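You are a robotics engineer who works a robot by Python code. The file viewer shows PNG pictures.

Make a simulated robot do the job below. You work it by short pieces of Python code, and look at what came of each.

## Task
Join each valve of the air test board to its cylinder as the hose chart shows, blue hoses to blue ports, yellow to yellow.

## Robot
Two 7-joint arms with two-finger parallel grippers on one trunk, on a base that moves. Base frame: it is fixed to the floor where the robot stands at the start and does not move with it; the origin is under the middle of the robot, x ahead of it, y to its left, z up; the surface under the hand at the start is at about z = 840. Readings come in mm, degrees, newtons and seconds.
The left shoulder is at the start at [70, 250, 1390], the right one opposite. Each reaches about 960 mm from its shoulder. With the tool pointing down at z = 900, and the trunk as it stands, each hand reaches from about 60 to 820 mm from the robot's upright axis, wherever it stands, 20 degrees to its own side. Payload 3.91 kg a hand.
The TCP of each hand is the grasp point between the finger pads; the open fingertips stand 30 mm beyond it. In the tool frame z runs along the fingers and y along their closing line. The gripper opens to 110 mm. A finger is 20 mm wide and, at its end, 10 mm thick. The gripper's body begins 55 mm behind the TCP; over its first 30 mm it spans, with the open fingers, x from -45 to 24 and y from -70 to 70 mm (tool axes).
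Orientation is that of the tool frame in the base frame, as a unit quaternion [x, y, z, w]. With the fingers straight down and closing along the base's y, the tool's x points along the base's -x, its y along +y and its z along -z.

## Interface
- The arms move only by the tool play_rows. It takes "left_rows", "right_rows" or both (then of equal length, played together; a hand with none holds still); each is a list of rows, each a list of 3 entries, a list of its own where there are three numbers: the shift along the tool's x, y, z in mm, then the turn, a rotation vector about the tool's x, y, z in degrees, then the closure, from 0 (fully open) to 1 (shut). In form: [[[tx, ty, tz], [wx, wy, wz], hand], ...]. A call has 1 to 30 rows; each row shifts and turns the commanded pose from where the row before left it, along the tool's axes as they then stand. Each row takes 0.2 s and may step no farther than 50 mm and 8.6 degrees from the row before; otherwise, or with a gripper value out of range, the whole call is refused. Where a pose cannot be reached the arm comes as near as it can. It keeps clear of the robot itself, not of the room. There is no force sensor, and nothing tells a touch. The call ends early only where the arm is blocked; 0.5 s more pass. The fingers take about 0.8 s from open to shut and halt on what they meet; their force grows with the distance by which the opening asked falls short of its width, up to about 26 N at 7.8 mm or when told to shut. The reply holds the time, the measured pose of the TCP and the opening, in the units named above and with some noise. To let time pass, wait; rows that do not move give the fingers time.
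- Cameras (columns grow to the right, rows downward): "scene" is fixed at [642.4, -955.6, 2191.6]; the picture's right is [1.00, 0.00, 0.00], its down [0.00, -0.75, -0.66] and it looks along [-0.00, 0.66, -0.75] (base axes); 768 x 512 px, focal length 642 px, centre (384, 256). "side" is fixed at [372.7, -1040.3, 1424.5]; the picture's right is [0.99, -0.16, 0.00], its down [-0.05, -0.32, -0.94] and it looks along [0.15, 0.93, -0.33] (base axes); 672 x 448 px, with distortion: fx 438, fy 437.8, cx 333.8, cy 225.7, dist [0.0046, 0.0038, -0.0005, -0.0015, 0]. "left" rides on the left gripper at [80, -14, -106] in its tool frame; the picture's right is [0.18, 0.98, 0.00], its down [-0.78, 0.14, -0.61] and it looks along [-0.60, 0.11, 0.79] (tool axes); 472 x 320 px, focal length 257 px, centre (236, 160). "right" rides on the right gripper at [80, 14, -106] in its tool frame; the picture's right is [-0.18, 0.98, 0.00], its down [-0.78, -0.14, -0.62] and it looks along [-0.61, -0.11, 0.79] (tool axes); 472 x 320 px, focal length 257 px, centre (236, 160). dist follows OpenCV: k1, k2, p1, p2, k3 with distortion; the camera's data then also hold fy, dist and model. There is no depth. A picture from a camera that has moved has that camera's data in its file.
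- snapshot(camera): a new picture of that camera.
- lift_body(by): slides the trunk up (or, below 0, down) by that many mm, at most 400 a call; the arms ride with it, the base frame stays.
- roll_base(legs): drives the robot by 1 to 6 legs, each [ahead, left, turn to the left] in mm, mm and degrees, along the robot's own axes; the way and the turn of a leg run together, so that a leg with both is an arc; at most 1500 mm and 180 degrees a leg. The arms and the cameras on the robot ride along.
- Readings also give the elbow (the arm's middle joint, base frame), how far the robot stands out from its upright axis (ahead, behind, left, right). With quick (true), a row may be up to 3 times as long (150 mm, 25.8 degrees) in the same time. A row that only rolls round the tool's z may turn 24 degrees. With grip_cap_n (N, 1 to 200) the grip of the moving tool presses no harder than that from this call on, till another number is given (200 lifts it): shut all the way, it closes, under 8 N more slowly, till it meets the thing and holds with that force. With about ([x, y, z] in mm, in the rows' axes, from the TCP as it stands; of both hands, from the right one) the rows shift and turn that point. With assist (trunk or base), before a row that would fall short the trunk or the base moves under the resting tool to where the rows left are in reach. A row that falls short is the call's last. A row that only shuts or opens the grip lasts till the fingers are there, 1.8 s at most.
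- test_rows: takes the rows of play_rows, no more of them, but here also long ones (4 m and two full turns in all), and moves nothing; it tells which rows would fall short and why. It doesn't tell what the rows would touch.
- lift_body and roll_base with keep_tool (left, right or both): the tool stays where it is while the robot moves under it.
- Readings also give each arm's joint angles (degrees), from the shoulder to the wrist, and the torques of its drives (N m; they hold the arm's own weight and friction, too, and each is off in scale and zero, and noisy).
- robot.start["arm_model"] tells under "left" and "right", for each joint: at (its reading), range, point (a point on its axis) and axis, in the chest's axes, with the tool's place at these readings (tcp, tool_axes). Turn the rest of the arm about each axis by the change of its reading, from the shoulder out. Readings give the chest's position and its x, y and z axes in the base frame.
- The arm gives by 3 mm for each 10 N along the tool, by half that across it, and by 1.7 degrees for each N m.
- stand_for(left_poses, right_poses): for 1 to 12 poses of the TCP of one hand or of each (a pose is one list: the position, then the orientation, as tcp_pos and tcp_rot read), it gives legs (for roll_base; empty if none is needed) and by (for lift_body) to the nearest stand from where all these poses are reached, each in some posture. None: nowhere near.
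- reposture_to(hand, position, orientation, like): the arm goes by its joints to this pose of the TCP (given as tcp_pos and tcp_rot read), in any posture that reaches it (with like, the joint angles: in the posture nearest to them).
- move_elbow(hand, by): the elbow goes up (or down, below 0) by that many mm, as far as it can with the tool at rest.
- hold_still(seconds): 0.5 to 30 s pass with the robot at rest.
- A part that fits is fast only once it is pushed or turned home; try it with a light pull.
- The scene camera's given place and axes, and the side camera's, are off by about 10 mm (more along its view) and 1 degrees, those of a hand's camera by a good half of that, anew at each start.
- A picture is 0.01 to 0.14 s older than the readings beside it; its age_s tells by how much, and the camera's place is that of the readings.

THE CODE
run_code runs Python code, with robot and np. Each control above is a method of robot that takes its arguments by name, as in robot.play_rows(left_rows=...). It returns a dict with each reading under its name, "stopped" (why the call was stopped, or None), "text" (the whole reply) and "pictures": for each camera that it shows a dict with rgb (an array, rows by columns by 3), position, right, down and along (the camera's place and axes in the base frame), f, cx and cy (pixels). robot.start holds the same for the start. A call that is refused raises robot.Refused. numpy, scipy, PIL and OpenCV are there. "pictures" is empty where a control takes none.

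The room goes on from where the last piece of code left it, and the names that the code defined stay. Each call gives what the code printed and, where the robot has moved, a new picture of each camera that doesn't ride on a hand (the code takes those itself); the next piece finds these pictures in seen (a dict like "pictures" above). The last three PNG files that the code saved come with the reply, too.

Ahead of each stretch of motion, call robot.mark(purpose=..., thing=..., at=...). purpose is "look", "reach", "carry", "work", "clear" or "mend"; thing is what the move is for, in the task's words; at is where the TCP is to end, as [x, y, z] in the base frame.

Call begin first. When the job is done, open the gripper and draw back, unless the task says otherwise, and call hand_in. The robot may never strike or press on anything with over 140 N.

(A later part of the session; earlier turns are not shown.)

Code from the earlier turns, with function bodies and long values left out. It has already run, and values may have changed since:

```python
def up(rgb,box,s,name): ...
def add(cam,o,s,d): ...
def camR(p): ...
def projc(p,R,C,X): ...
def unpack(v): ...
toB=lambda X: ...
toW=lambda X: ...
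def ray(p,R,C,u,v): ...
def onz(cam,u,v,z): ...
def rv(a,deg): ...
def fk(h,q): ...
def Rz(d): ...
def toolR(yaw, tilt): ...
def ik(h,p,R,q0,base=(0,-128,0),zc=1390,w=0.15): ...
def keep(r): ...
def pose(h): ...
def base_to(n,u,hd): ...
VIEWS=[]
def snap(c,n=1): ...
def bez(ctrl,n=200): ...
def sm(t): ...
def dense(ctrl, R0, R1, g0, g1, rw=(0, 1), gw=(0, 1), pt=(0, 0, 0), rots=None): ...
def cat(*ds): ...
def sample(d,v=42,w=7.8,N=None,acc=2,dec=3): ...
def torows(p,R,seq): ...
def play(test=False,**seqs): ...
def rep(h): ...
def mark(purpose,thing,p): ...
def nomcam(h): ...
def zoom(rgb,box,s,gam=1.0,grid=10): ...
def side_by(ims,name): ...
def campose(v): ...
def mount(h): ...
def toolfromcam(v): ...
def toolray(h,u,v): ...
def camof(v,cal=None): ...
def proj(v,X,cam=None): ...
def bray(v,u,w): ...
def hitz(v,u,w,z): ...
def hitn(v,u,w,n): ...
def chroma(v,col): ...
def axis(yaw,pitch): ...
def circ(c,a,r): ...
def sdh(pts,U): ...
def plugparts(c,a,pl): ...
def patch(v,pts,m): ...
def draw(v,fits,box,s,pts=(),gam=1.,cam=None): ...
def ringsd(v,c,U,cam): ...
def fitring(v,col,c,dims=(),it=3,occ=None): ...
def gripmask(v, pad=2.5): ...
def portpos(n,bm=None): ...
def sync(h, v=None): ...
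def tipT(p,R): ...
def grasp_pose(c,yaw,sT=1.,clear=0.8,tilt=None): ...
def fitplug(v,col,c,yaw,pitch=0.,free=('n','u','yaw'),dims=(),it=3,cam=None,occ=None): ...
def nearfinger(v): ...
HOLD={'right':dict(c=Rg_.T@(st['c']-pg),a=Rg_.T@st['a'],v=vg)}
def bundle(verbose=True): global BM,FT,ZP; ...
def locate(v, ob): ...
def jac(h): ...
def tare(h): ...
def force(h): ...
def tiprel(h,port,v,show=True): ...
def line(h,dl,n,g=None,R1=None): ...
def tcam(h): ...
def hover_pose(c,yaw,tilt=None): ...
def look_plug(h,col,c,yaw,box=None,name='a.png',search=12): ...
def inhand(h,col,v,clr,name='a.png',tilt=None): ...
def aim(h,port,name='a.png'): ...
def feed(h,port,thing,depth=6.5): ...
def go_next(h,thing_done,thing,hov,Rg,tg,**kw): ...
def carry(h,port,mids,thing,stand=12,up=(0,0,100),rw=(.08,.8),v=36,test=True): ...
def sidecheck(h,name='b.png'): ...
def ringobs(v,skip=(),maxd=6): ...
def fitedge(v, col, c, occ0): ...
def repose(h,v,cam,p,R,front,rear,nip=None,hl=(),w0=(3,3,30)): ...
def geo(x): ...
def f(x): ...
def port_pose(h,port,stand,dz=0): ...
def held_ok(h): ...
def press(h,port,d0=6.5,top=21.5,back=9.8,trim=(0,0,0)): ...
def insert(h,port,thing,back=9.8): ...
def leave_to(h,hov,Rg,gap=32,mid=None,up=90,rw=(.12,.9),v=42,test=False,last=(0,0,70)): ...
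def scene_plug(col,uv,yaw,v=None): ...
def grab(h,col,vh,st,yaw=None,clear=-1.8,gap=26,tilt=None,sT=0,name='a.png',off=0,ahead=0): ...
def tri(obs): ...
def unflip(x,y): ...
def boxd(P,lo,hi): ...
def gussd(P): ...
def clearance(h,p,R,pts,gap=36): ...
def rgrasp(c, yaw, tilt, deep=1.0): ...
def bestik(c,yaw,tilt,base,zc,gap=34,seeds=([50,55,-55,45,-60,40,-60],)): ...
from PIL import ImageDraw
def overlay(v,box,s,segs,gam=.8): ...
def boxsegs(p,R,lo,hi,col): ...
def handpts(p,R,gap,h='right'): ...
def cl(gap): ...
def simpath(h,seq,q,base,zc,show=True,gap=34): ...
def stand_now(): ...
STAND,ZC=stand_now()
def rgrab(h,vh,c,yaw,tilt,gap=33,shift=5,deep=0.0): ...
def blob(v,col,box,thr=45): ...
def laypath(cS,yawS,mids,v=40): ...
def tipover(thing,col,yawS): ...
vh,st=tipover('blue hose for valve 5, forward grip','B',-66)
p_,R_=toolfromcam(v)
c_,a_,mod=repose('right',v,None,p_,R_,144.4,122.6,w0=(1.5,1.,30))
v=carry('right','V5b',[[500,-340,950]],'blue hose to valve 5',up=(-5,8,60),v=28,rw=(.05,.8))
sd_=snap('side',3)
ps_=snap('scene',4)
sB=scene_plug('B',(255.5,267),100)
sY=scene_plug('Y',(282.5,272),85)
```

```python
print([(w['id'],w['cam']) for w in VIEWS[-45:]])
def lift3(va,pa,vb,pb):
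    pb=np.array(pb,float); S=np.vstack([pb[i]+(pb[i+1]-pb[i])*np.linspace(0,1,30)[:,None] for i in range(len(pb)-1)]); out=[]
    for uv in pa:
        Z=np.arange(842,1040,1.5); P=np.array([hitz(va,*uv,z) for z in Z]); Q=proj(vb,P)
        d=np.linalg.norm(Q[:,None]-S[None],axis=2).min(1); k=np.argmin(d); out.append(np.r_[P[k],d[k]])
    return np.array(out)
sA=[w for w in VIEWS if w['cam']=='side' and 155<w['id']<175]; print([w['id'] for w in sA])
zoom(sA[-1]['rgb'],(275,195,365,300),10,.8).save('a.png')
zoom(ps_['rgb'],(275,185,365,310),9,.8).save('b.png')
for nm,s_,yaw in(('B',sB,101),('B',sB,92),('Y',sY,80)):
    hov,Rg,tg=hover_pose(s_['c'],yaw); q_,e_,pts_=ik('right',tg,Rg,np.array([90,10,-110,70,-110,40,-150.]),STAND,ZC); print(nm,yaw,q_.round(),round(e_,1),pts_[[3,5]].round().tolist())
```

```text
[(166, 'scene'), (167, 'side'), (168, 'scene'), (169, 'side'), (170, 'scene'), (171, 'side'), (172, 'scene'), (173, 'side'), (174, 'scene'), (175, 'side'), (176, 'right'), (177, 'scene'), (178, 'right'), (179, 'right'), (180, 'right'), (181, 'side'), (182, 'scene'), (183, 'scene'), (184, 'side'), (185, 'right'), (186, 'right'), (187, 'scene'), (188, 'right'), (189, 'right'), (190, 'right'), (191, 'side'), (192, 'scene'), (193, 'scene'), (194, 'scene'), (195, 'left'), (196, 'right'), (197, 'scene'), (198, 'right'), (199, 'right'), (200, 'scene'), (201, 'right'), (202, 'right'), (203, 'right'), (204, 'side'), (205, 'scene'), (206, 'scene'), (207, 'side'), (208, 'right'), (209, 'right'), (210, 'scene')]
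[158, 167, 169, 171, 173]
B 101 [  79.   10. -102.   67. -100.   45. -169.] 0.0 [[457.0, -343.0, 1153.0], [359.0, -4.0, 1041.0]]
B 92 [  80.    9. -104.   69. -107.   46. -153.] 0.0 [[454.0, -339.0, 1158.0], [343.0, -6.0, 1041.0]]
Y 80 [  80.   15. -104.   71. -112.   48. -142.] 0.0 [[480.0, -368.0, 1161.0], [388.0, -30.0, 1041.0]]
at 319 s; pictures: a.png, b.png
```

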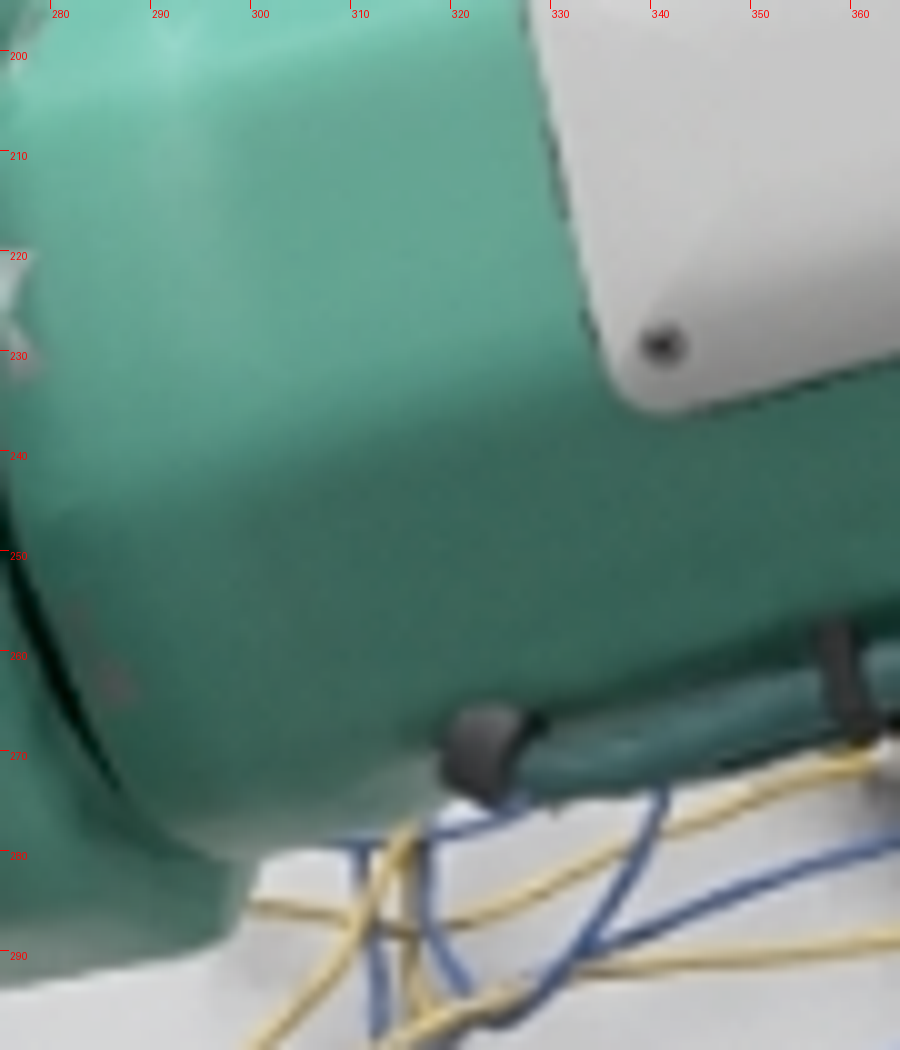

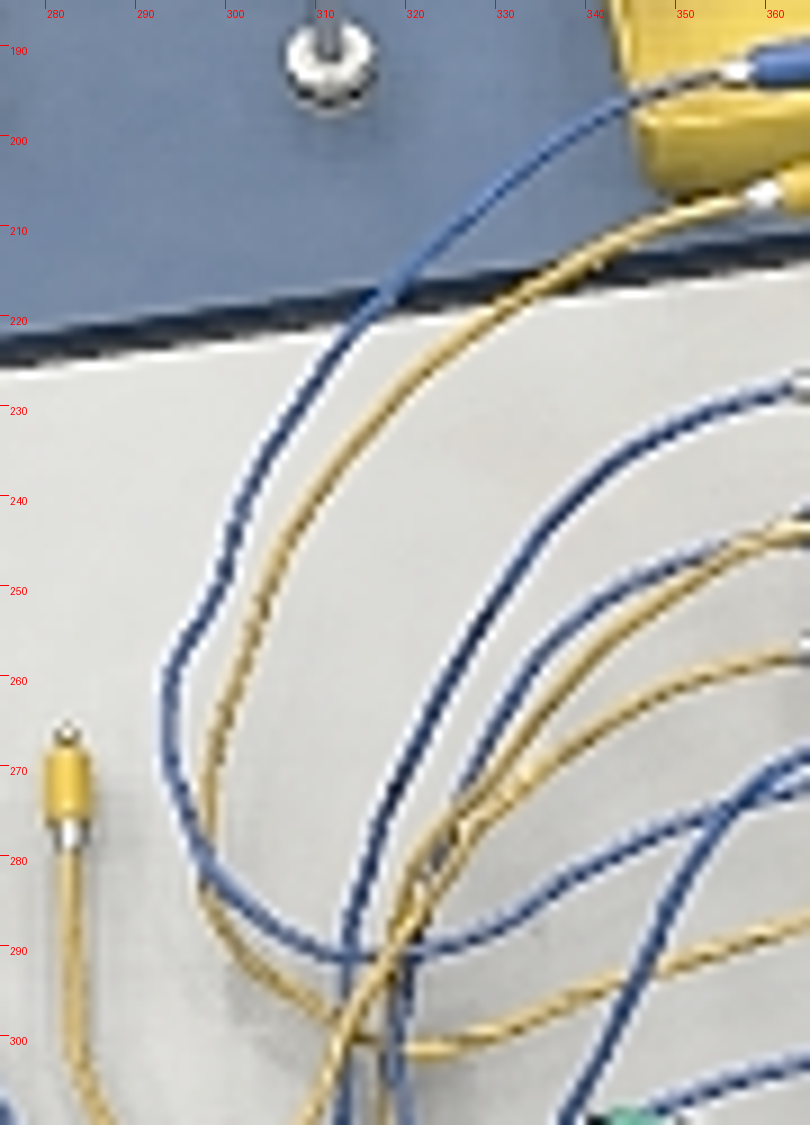

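```python
w=VIEWS[158]
B1s=[(345,196),(330,207),(318,218),(306,233),(300,248),(294,260),(294,271),(298,281),(306,288.5),(314,291.3)]
B1d=[(341,207),(330,209),(320,214),(310,222),(300,234),(293,248),(289.5,260),(290,267),(294,273),(302,277.5),(311,279),(320,278)]
Y3s=[(345,211),(332,219),(318,230),(307,245),(301,262),(298,275),(298,286),(304,294),(312,298)]
Y3d=[(345,212),(335,214),(322,221),(310,233),(301,248),(296,262),(293.5,273),(294.5,282),(300,285),(311,286.5)]
HB1=lift3(ps_,B1s,w,B1d); HY3=lift3(ps_,Y3s,w,Y3d); print(HB1.round(1)); print(HY3.round(1))
im=zoom(w['rgb'],(275,195,365,300),10,.8); dr=ImageDraw.Draw(im)
for L in(B1d,Y3d): dr.line([((x-275)*10,(y-195)*10) for x,y in L],fill='red')
im.save('a.png')
```

```text
[[ 597.8  155.7 1022.     0.1]
 [ 553.8  127.1 1017.5    0.1]
 [ 519.   108.2 1002.5    0.2]
 [ 482.8   79.7  983.     0.1]
 [ 462.1  152.1  849.5    0.1]
 [ 441.9   67.8  899.     0.1]
 [ 437.9   36.3  891.5    0.1]
 [ 444.5    4.3  887.     0.1]
 [ 462.2  -22.   884.     0.1]
 [ 481.3  -35.   884.     0. ]]
[[ 589.8  105.2 1017.5    0.2]
 [ 553.5   91.9 1008.5    0.1]
 [ 514.8   91.5  975.5    0.1]
 [ 482.4  143.2  867.5    0.1]
 [ 459.3   67.7  887.     0. ]
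 [ 446.5   39.5  869.     0. ]
 [ 442.4   10.8  858.5    0.1]
 [ 455.   -21.2  861.5    0.1]
 [ 473.9  -40.5  864.5    0.1]]
at 319 s; pictures: a.png
```

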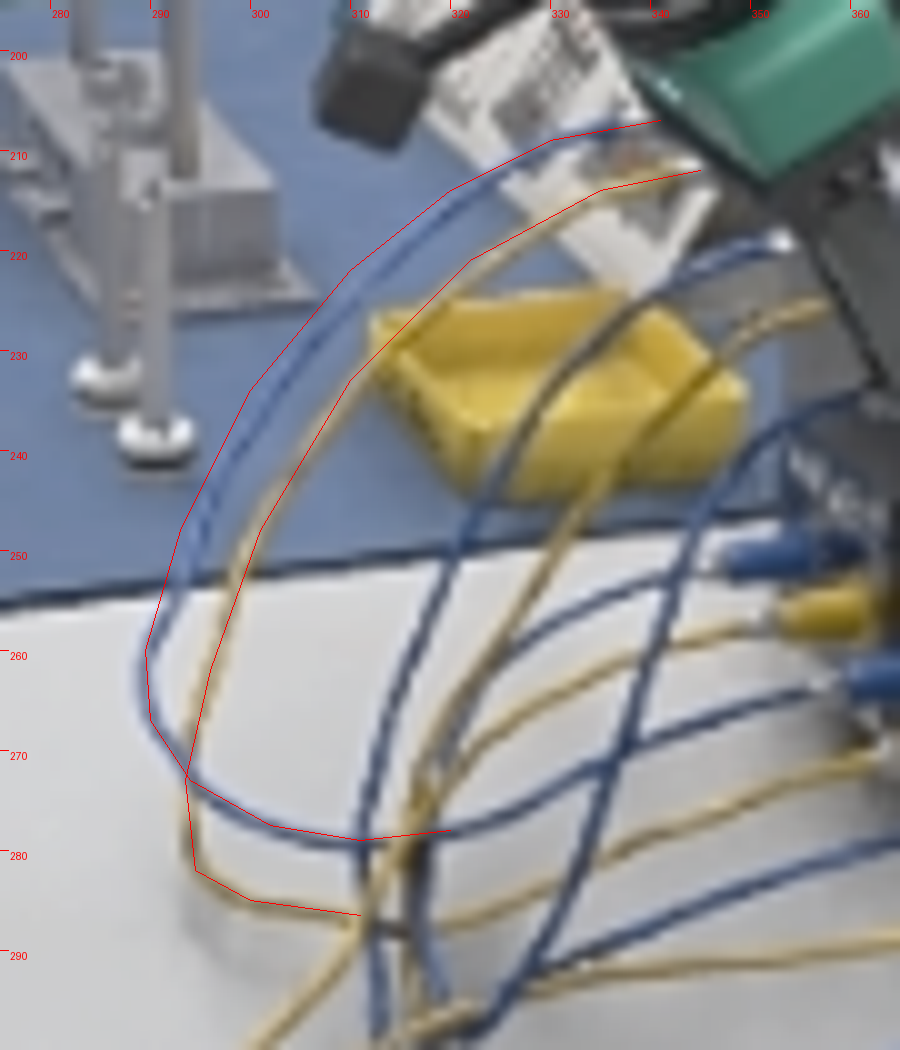

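```python
hov,Rg,tg=hover_pose(sB['c'],94)
go_next('right','blue plug in valve 5','free end of the blue hose of valve 5',hov,Rg,tg,gap=32,mid=[[420,-260,1100],[345,-40,1070]],up=110)
vh,st=look_plug('right','B',sB['c'],101)
```

```text
19 rows: every row is in reach
right t 319.2 tcp [ 627.49 -304.04  922.3 ] err [0.83 0.08 1.14] [ 0.03 -0.12  0.2 ] gap 28.5 q [  98.   56. -124.  107. -128.   73.  -65.] elb [ 572. -634. 1253.]
right t 324.1 tcp [345.47  75.07 915.6 ] err [ 4.53 -0.26 -2.15] [-0.22 -0.33 -0.15] gap 31.5 q [  89.   11. -111.   74.  -99.   44. -153.] elb [ 467. -344. 1212.]
plug [338.94  97.73 847.62] 100.9 0.12
at 324 s; pictures: scene, side, a.png
```

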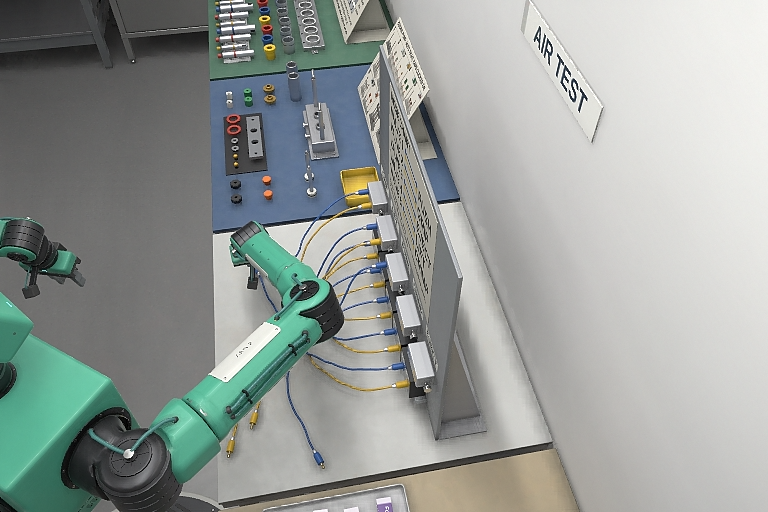

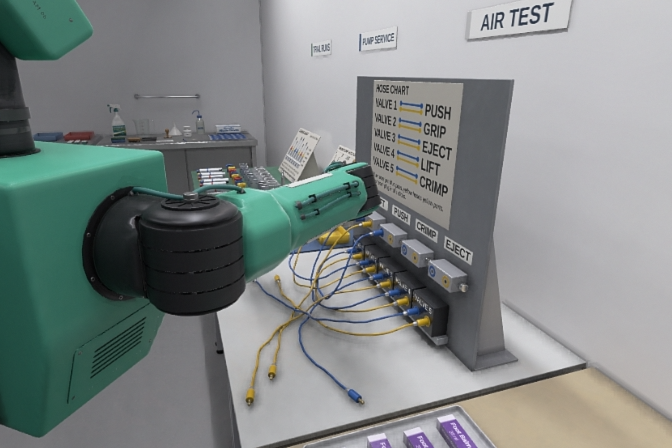

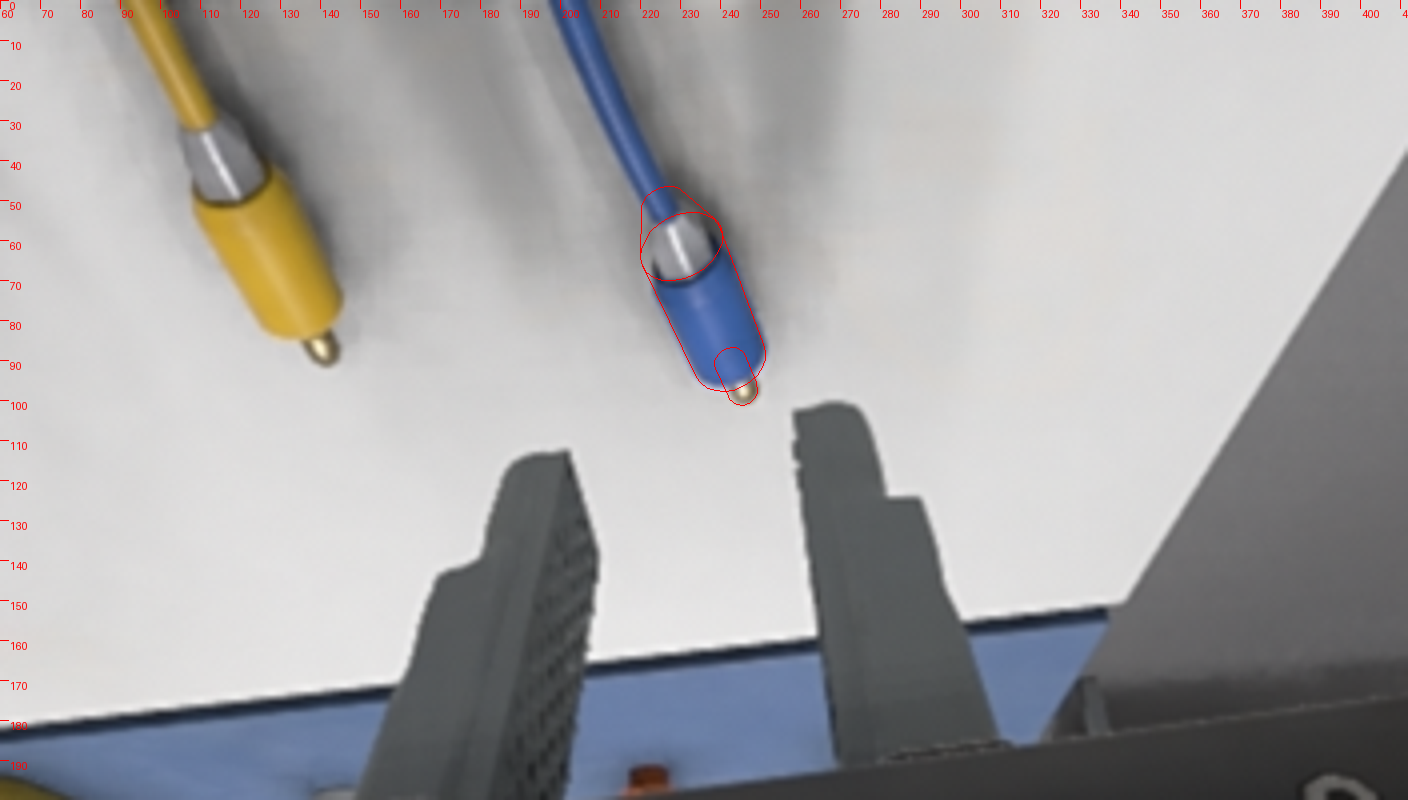

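```python
v=grab('right','B',vh,st,yaw=99,sT=.5); print(held_ok('right'))
```

```text
right t 325.9 tcp [339.61  84.51 871.7 ] err [-1.87  0.21  1.55] [-0.08  0.29  0.08] gap 13.9 q [  84.    9. -110.   68.  -96.   41. -164.] elb [ 457. -337. 1178.]
force [-0.07  2.03 -2.99] [-0.56  0.14 -1.21 -0.21 -0.04 -0.07  0.03] corner over table -0.62
in hand [ 0.53 -0.5  27.32] yaw off -2.0 rms 0.12
False
at 326 s; pictures: scene, side, a.png
```

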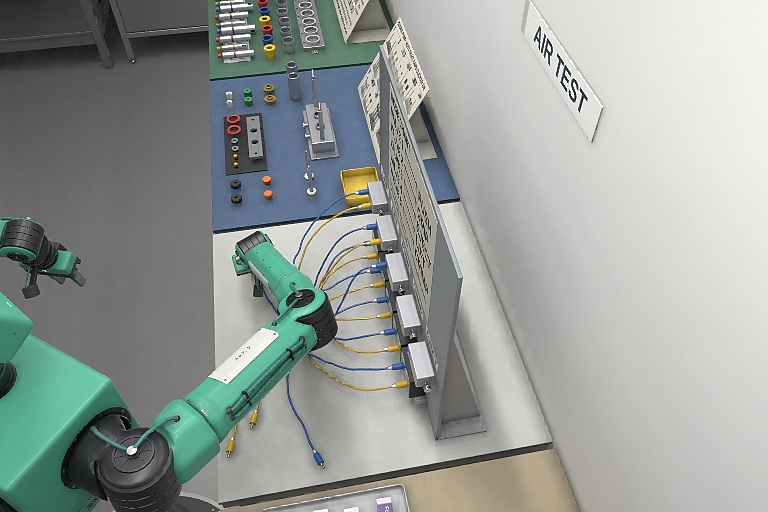

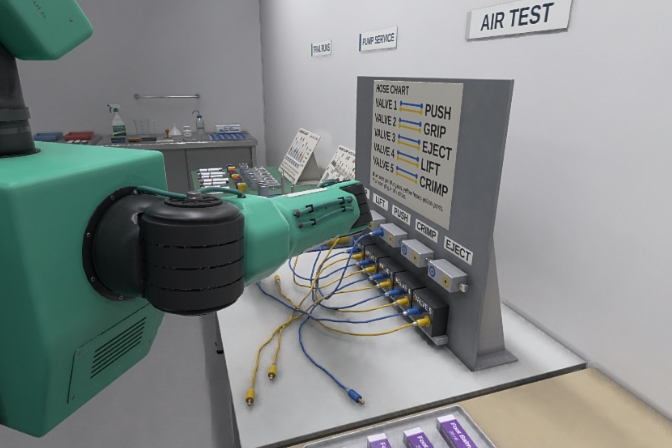

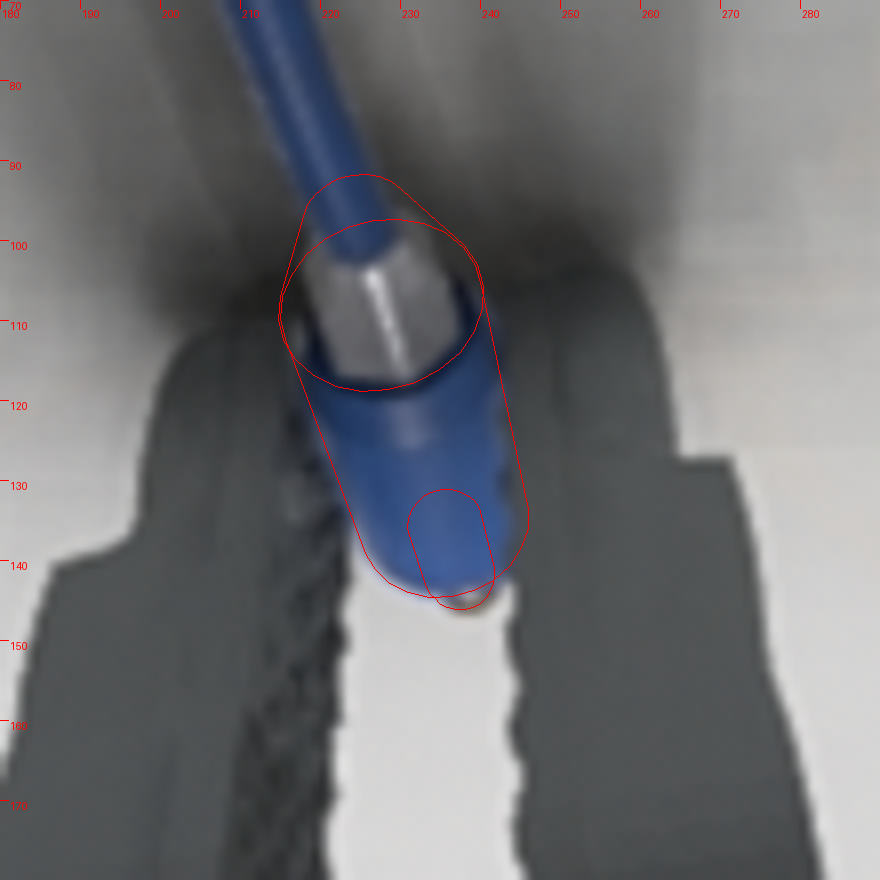

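```python
v=carry('right','CRIMPb',[[365,-120,1070],[480,-240,1070]],'blue hose of valve 5 to the CRIMP cylinder',up=(5,-22,70),v=32,rw=(.1,.8))
sidecheck('right')
ps_=snap('scene',3); sd_=snap('side',3); side_by([zoom(ps_['rgb'],(210,200,430,490),4,.8),zoom(sd_['rgb'],(230,190,450,420),4,.8)],'c.png')
```

```text
21 rows: every row is in reach
right t 331.3 tcp [ 607.19 -225.15 1048.6 ] err [-0.25  0.65  0.85] [ 0.01 -0.06  0.09] gap 13.9 q [ 107.   48. -115.  102. -109.   83.  -74.] elb [ 566. -585. 1301.]
tip-port [-14.73   1.11  -0.88] axis [ 1. -0. -0.] rings 7 0.68 [ 0.92 -0.45 -1.35]
at 331 s; pictures: scene, side, a.png, b.png, c.png
```

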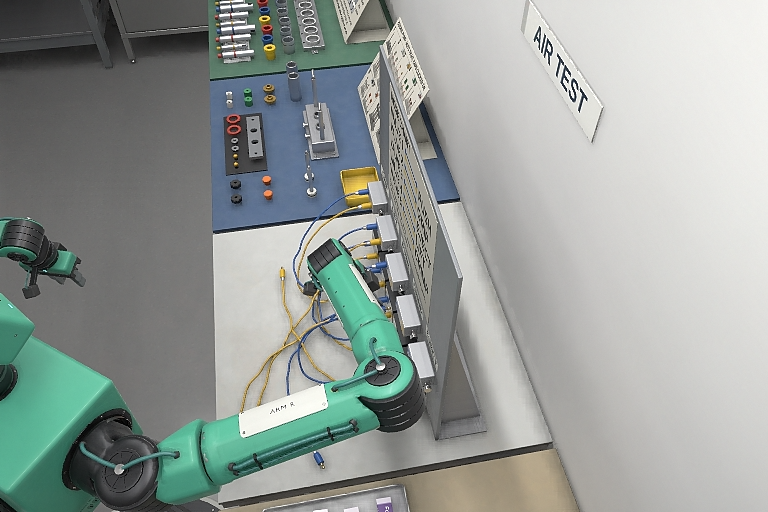

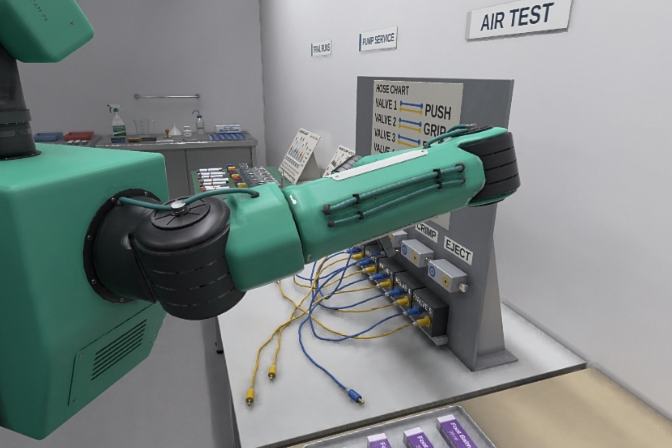

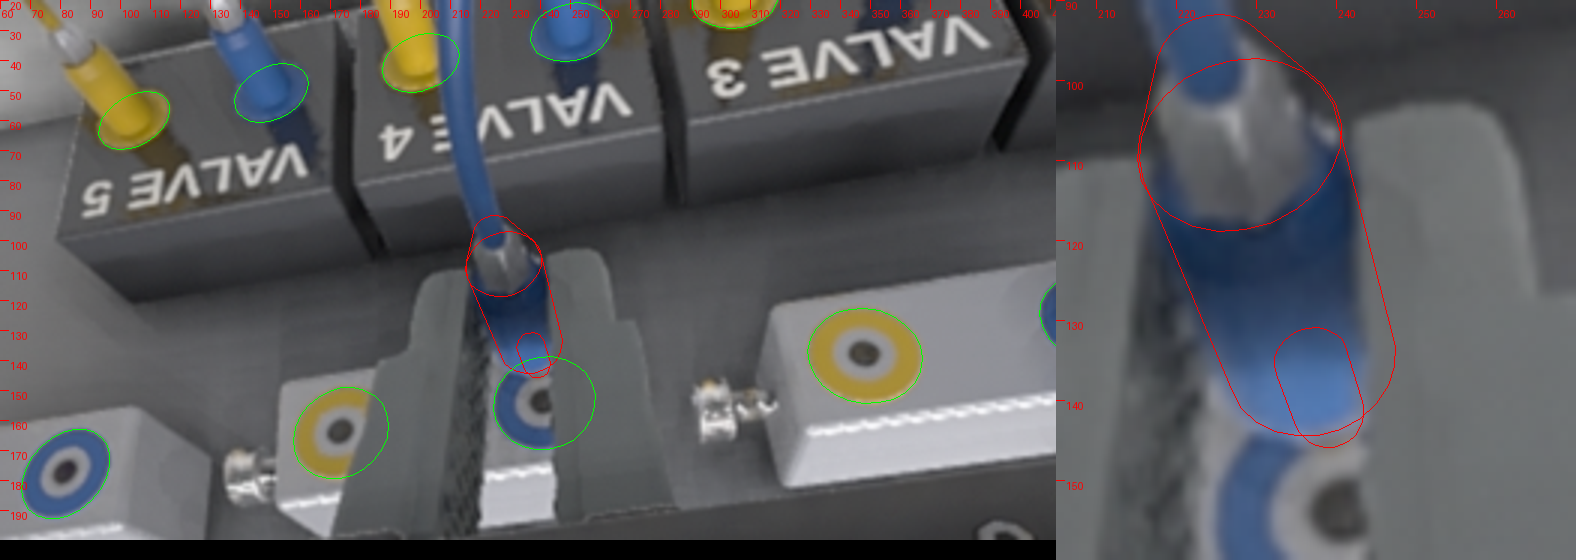

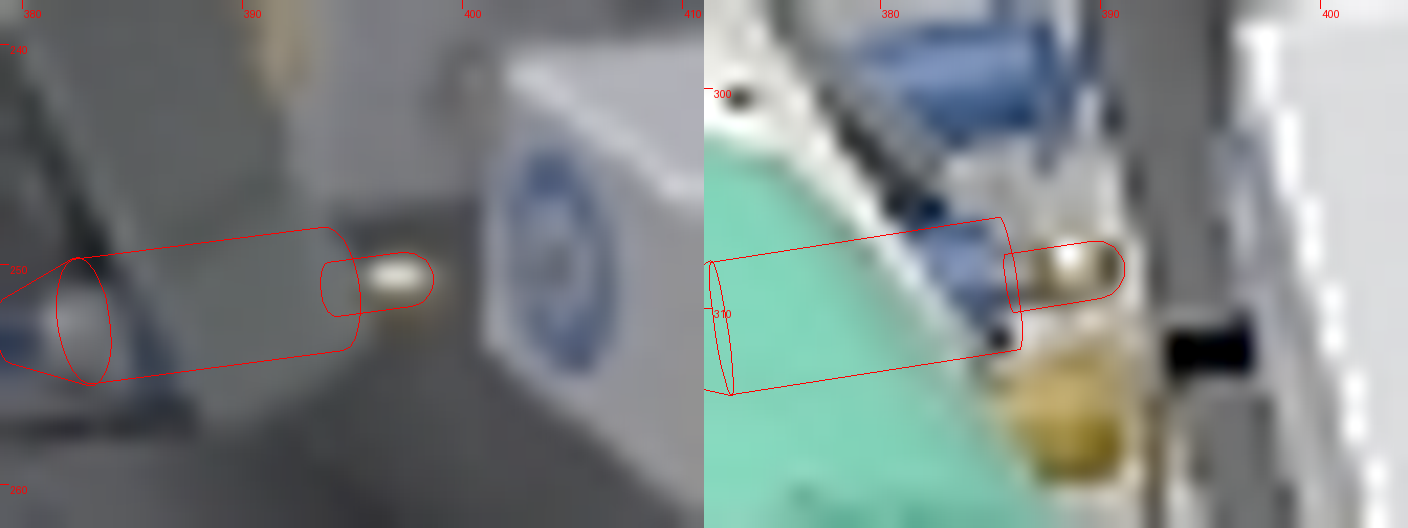

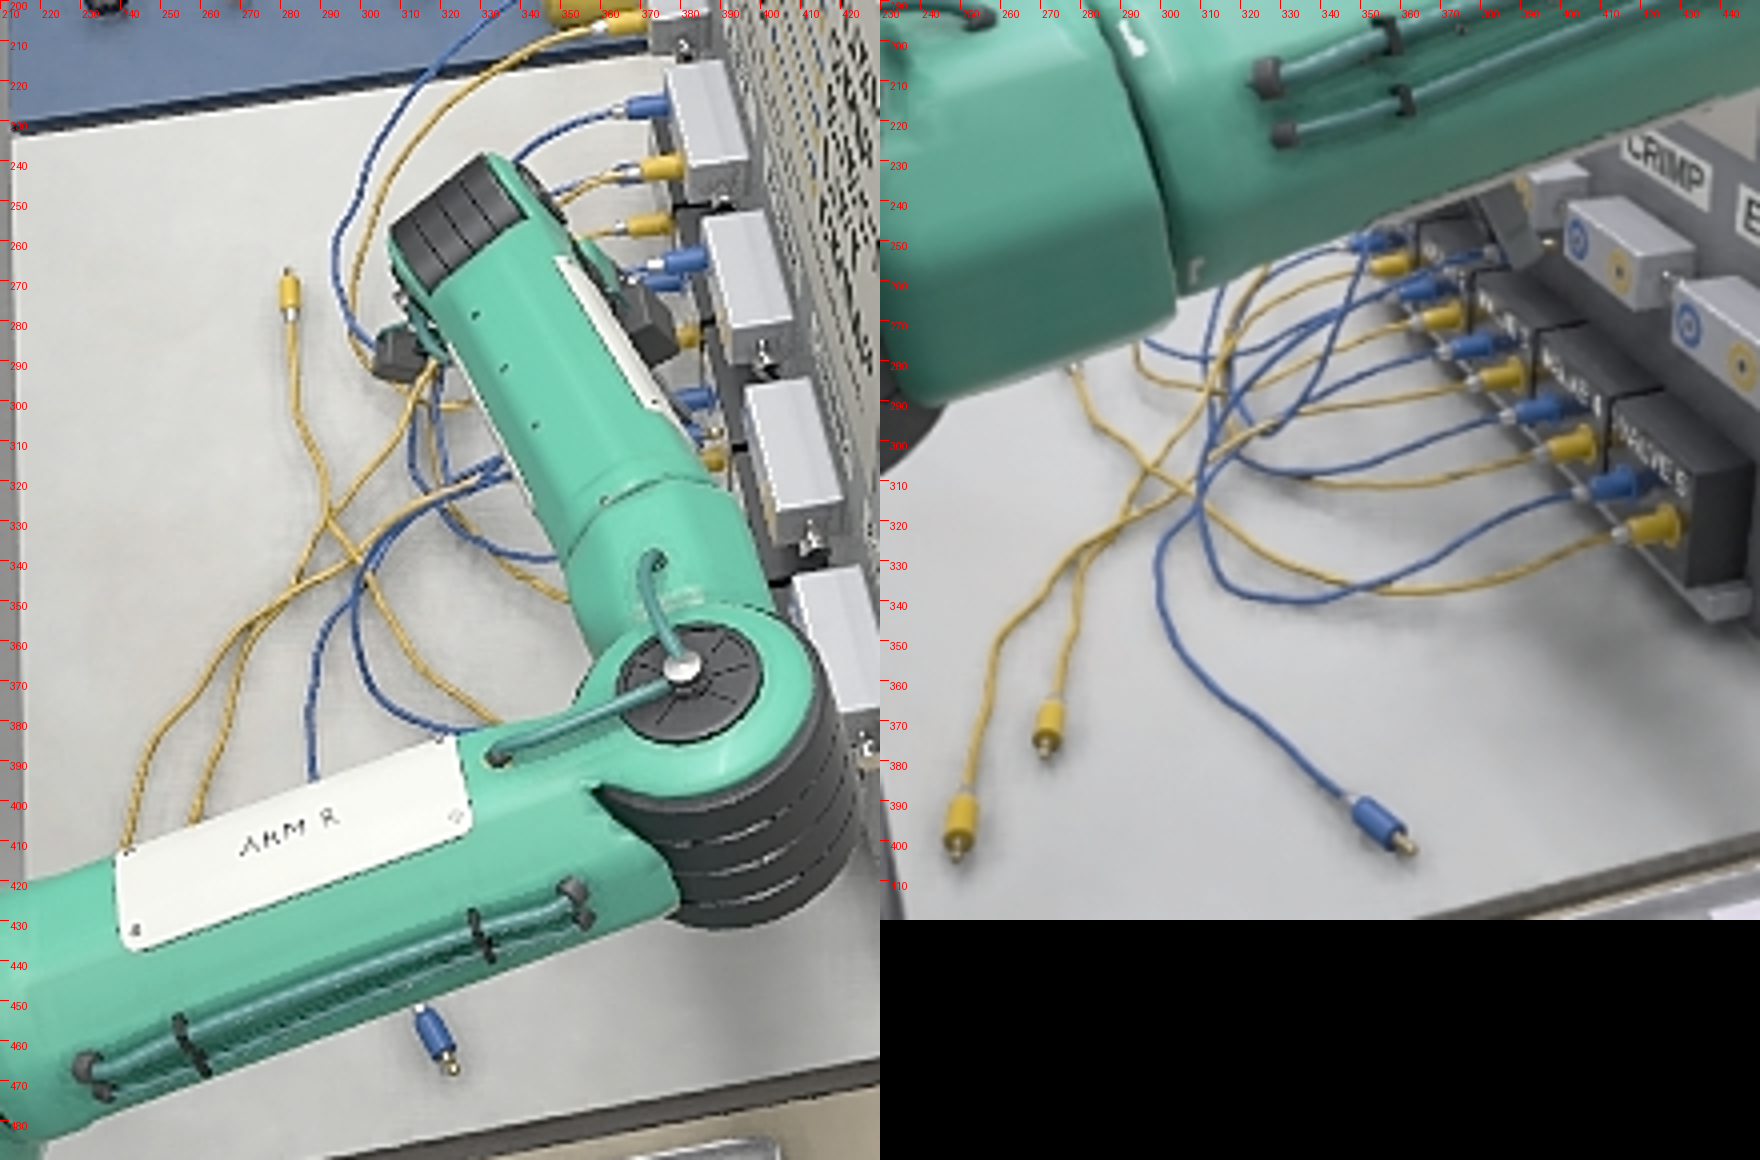

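```python
ok=insert('right','CRIMPb','blue hose of valve 5 into the CRIMP blue port')
ps_=snap('scene',4); sY=scene_plug('Y',(282.3,273),85)
```

```text
right t 332.5 tcp [ 624.39 -226.75 1048.6 ] err [-1.54 -0.85  0.85] [ 0.34  0.16 -0.19] gap 13.9 q [ 107.   49. -115.  100. -109.   81.  -76.] elb [ 566. -591. 1302.]
tip-port [ 3.33  0.23 -0.01] axis [ 1.   -0.01 -0.  ] rings 6 0.91 [-1.16 -1.62 -0.67]
force [ 1.74 -1.83  1.9 ]
right t 334.0 tcp [ 633.07 -226.04 1046.8 ] err [ 3.84 -0.   -0.96] [ 0.43 -0.07 -0.17] gap 13.9 q [ 107.   49. -115.   99. -109.   81.  -77.] elb [ 566. -590. 1299.]
tip-port [12.39  0.22  0.09] axis [ 1.   -0.01 -0.  ] rings 5 0.82 [ 0.22  0.13 -0.52]
force [-4.66 -1.22  0.45]
HOME
scene plug [404.92  67.49 847.62] 86.8 0.06
at 334 s; pictures: scene, side, c.png
```

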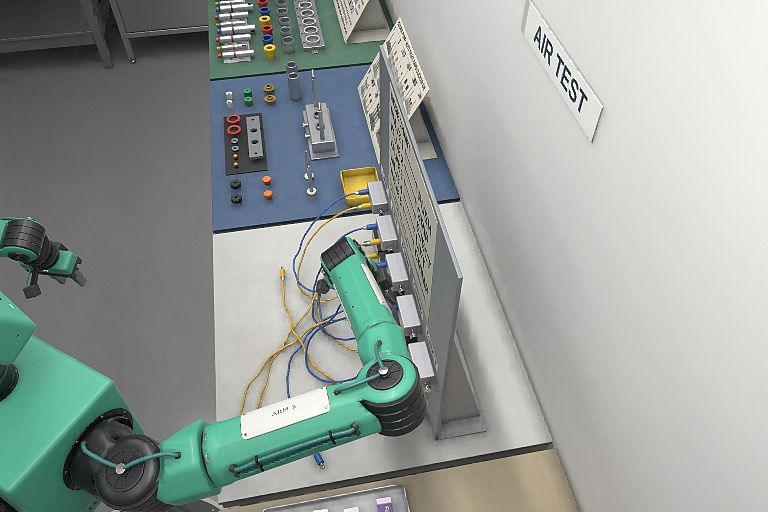

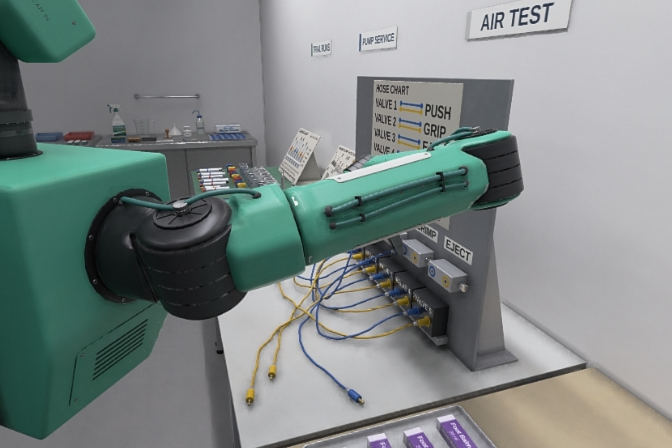

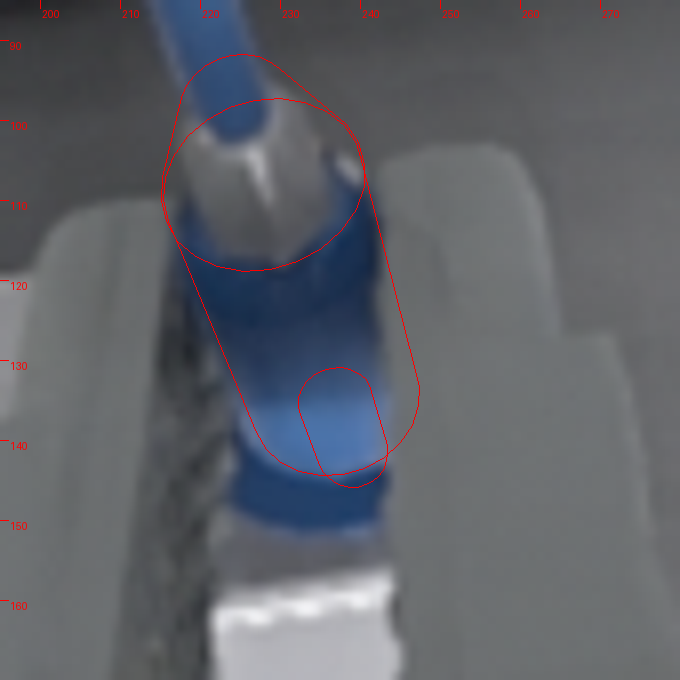

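```python
hov,Rg,tg=hover_pose(sY['c'],83,22)
go_next('right','blue plug in the CRIMP port','free end of the yellow hose of valve 5',hov,Rg,tg,gap=30,mid=[[430,-150,1130],[385,10,1080]],up=80,last=(-8,0,70))
vh,st=look_plug('right','Y',sY['c'],86)
```

```text
16 rows: every row is in reach
right t 334.9 tcp [ 629.28 -225.63 1048.9 ] err [0.05 0.41 1.14] [ 0.49  0.26 -0.27] gap 27.8 q [ 107.   49. -115.   99. -109.   81.  -77.] elb [ 563. -590. 1302.]
right t 338.5 tcp [402.89  50.87 921.5 ] err [0.19 1.48 3.37] [ 0.45 -0.   -0.15] gap 29.4 q [  87.   15. -106.   73.  -99.   53. -149.] elb [ 486. -368. 1205.]
plug [404.1   68.09 847.62] 86.6 0.12
at 338 s; pictures: scene, side, a.png
```

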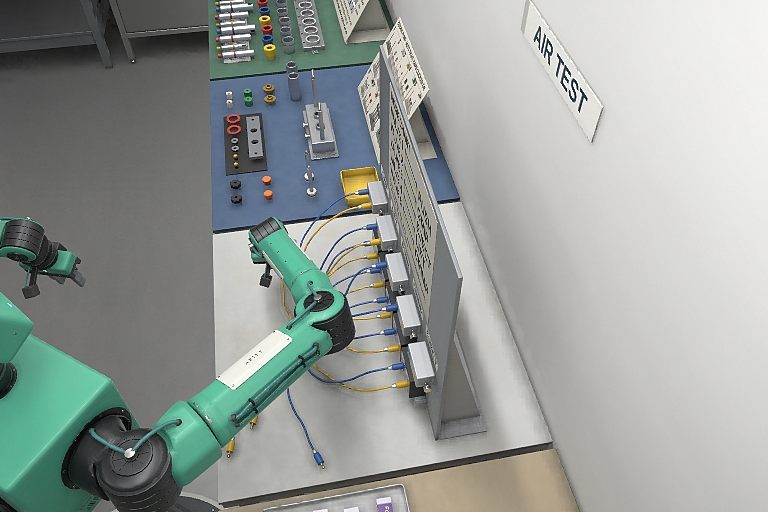

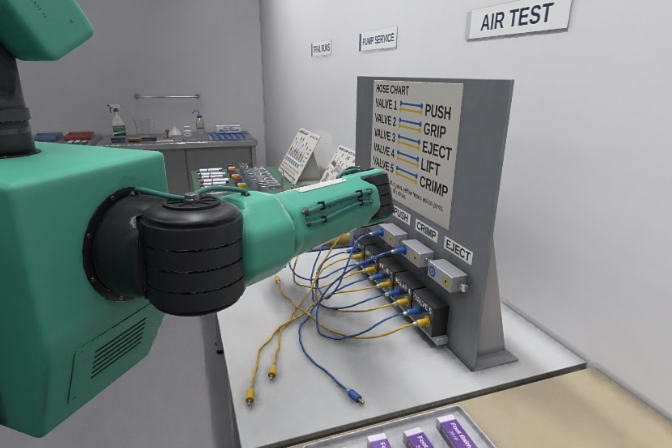

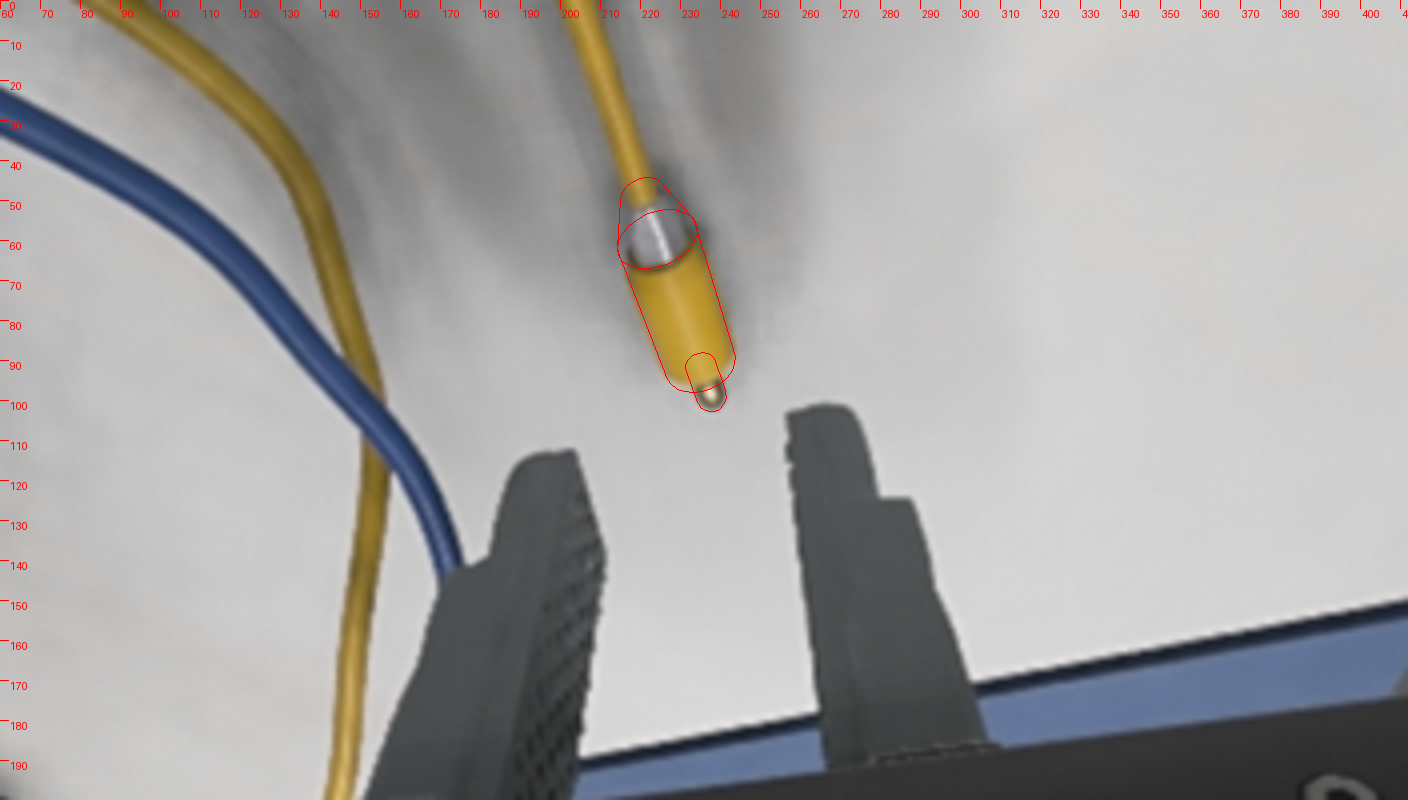

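```python
v=grab('right','Y',vh,st,yaw=85,sT=0,tilt=22,gap=24); print(held_ok('right'))
```

```text
right t 340.2 tcp [403.3   56.28 870.  ] err [-0.63 -1.3  -0.53] [-0.05  0.   -0.1 ] gap 13.9 q [  83.   13. -108.   68. -100.   49. -153.] elb [ 476. -358. 1183.]
force [ 0.28  0.19 -5.47] [-3.85  0.94 -2.15  1.1   0.08  0.39  0.09] corner over table -1.43
in hand [-1.95 -0.05 26.64] yaw off 0.4 rms 0.11
False
at 340 s; pictures: scene, side, a.png
```

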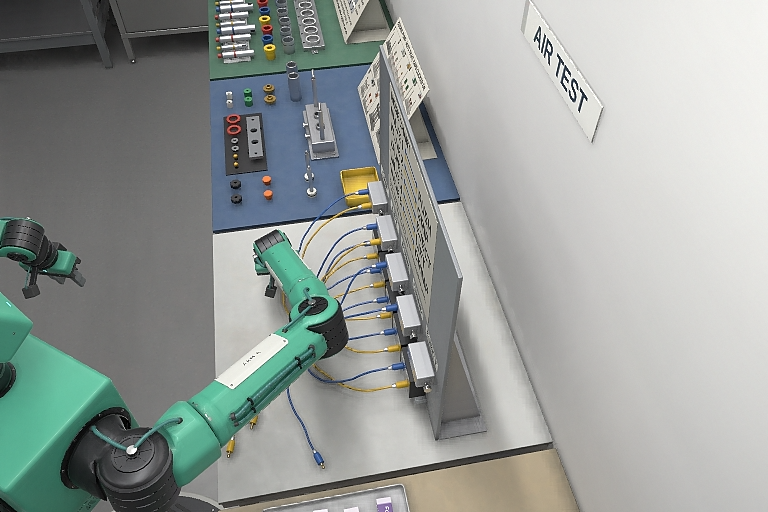

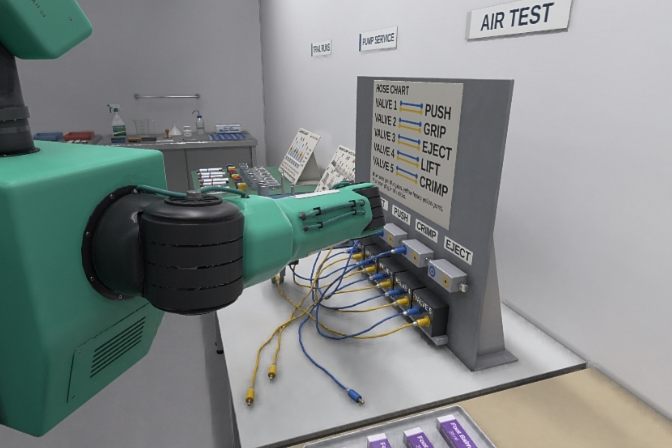

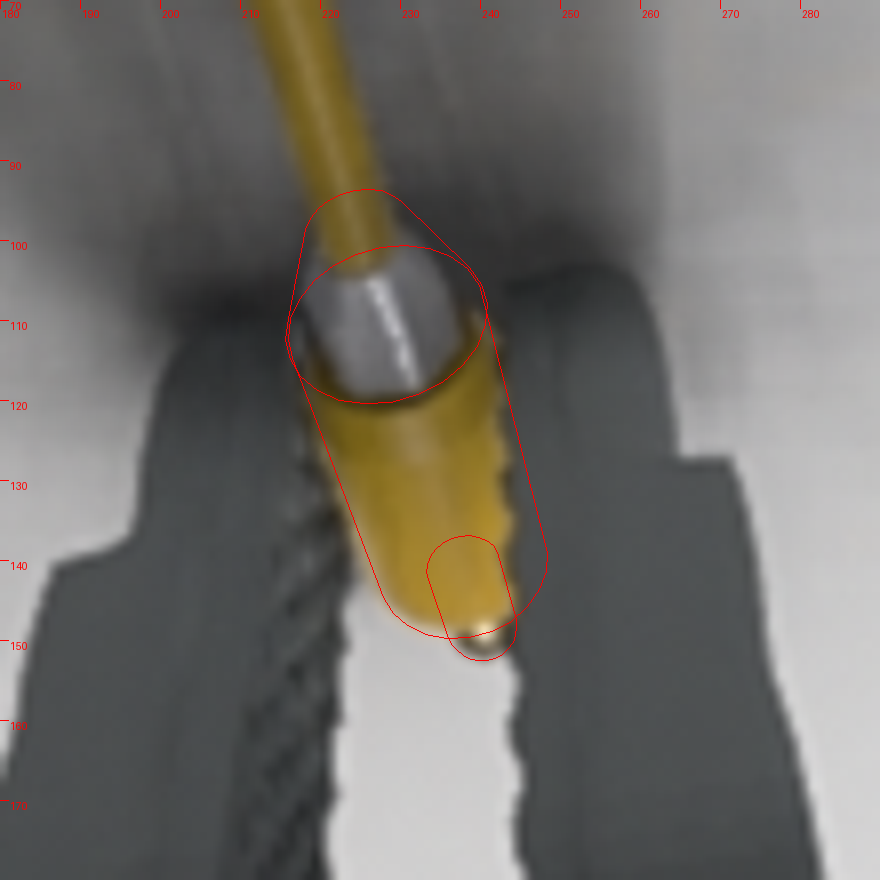

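```python
v=carry('right','CRIMPy',[[345,-130,1080],[420,-310,1090]],'yellow hose of valve 5 to the CRIMP cylinder',up=(-12,-20,75),v=32,rw=(.12,.8))
sidecheck('right')
ps_=snap('scene',3); sd_=snap('side',3); side_by([zoom(ps_['rgb'],(210,200,430,490),4,.8),zoom(sd_['rgb'],(230,190,450,420),4,.8)],'c.png')
```

```text
20 rows: every row is in reach
right t 344.8 tcp [ 608.54 -278.71 1044.2 ] err [ 0.83 -0.76 -3.14] [-0.12  0.15  0.05] gap 13.9 q [ 106.   57. -112.  106. -106.   83.  -78.] elb [ 566. -645. 1290.]
tip-port [-12.13  -0.2   -3.55] axis [ 1. -0. -0.] rings 7 0.63 [ 0.1   0.33 -1.03]
at 345 s; pictures: scene, side, a.png, b.png, c.png
```

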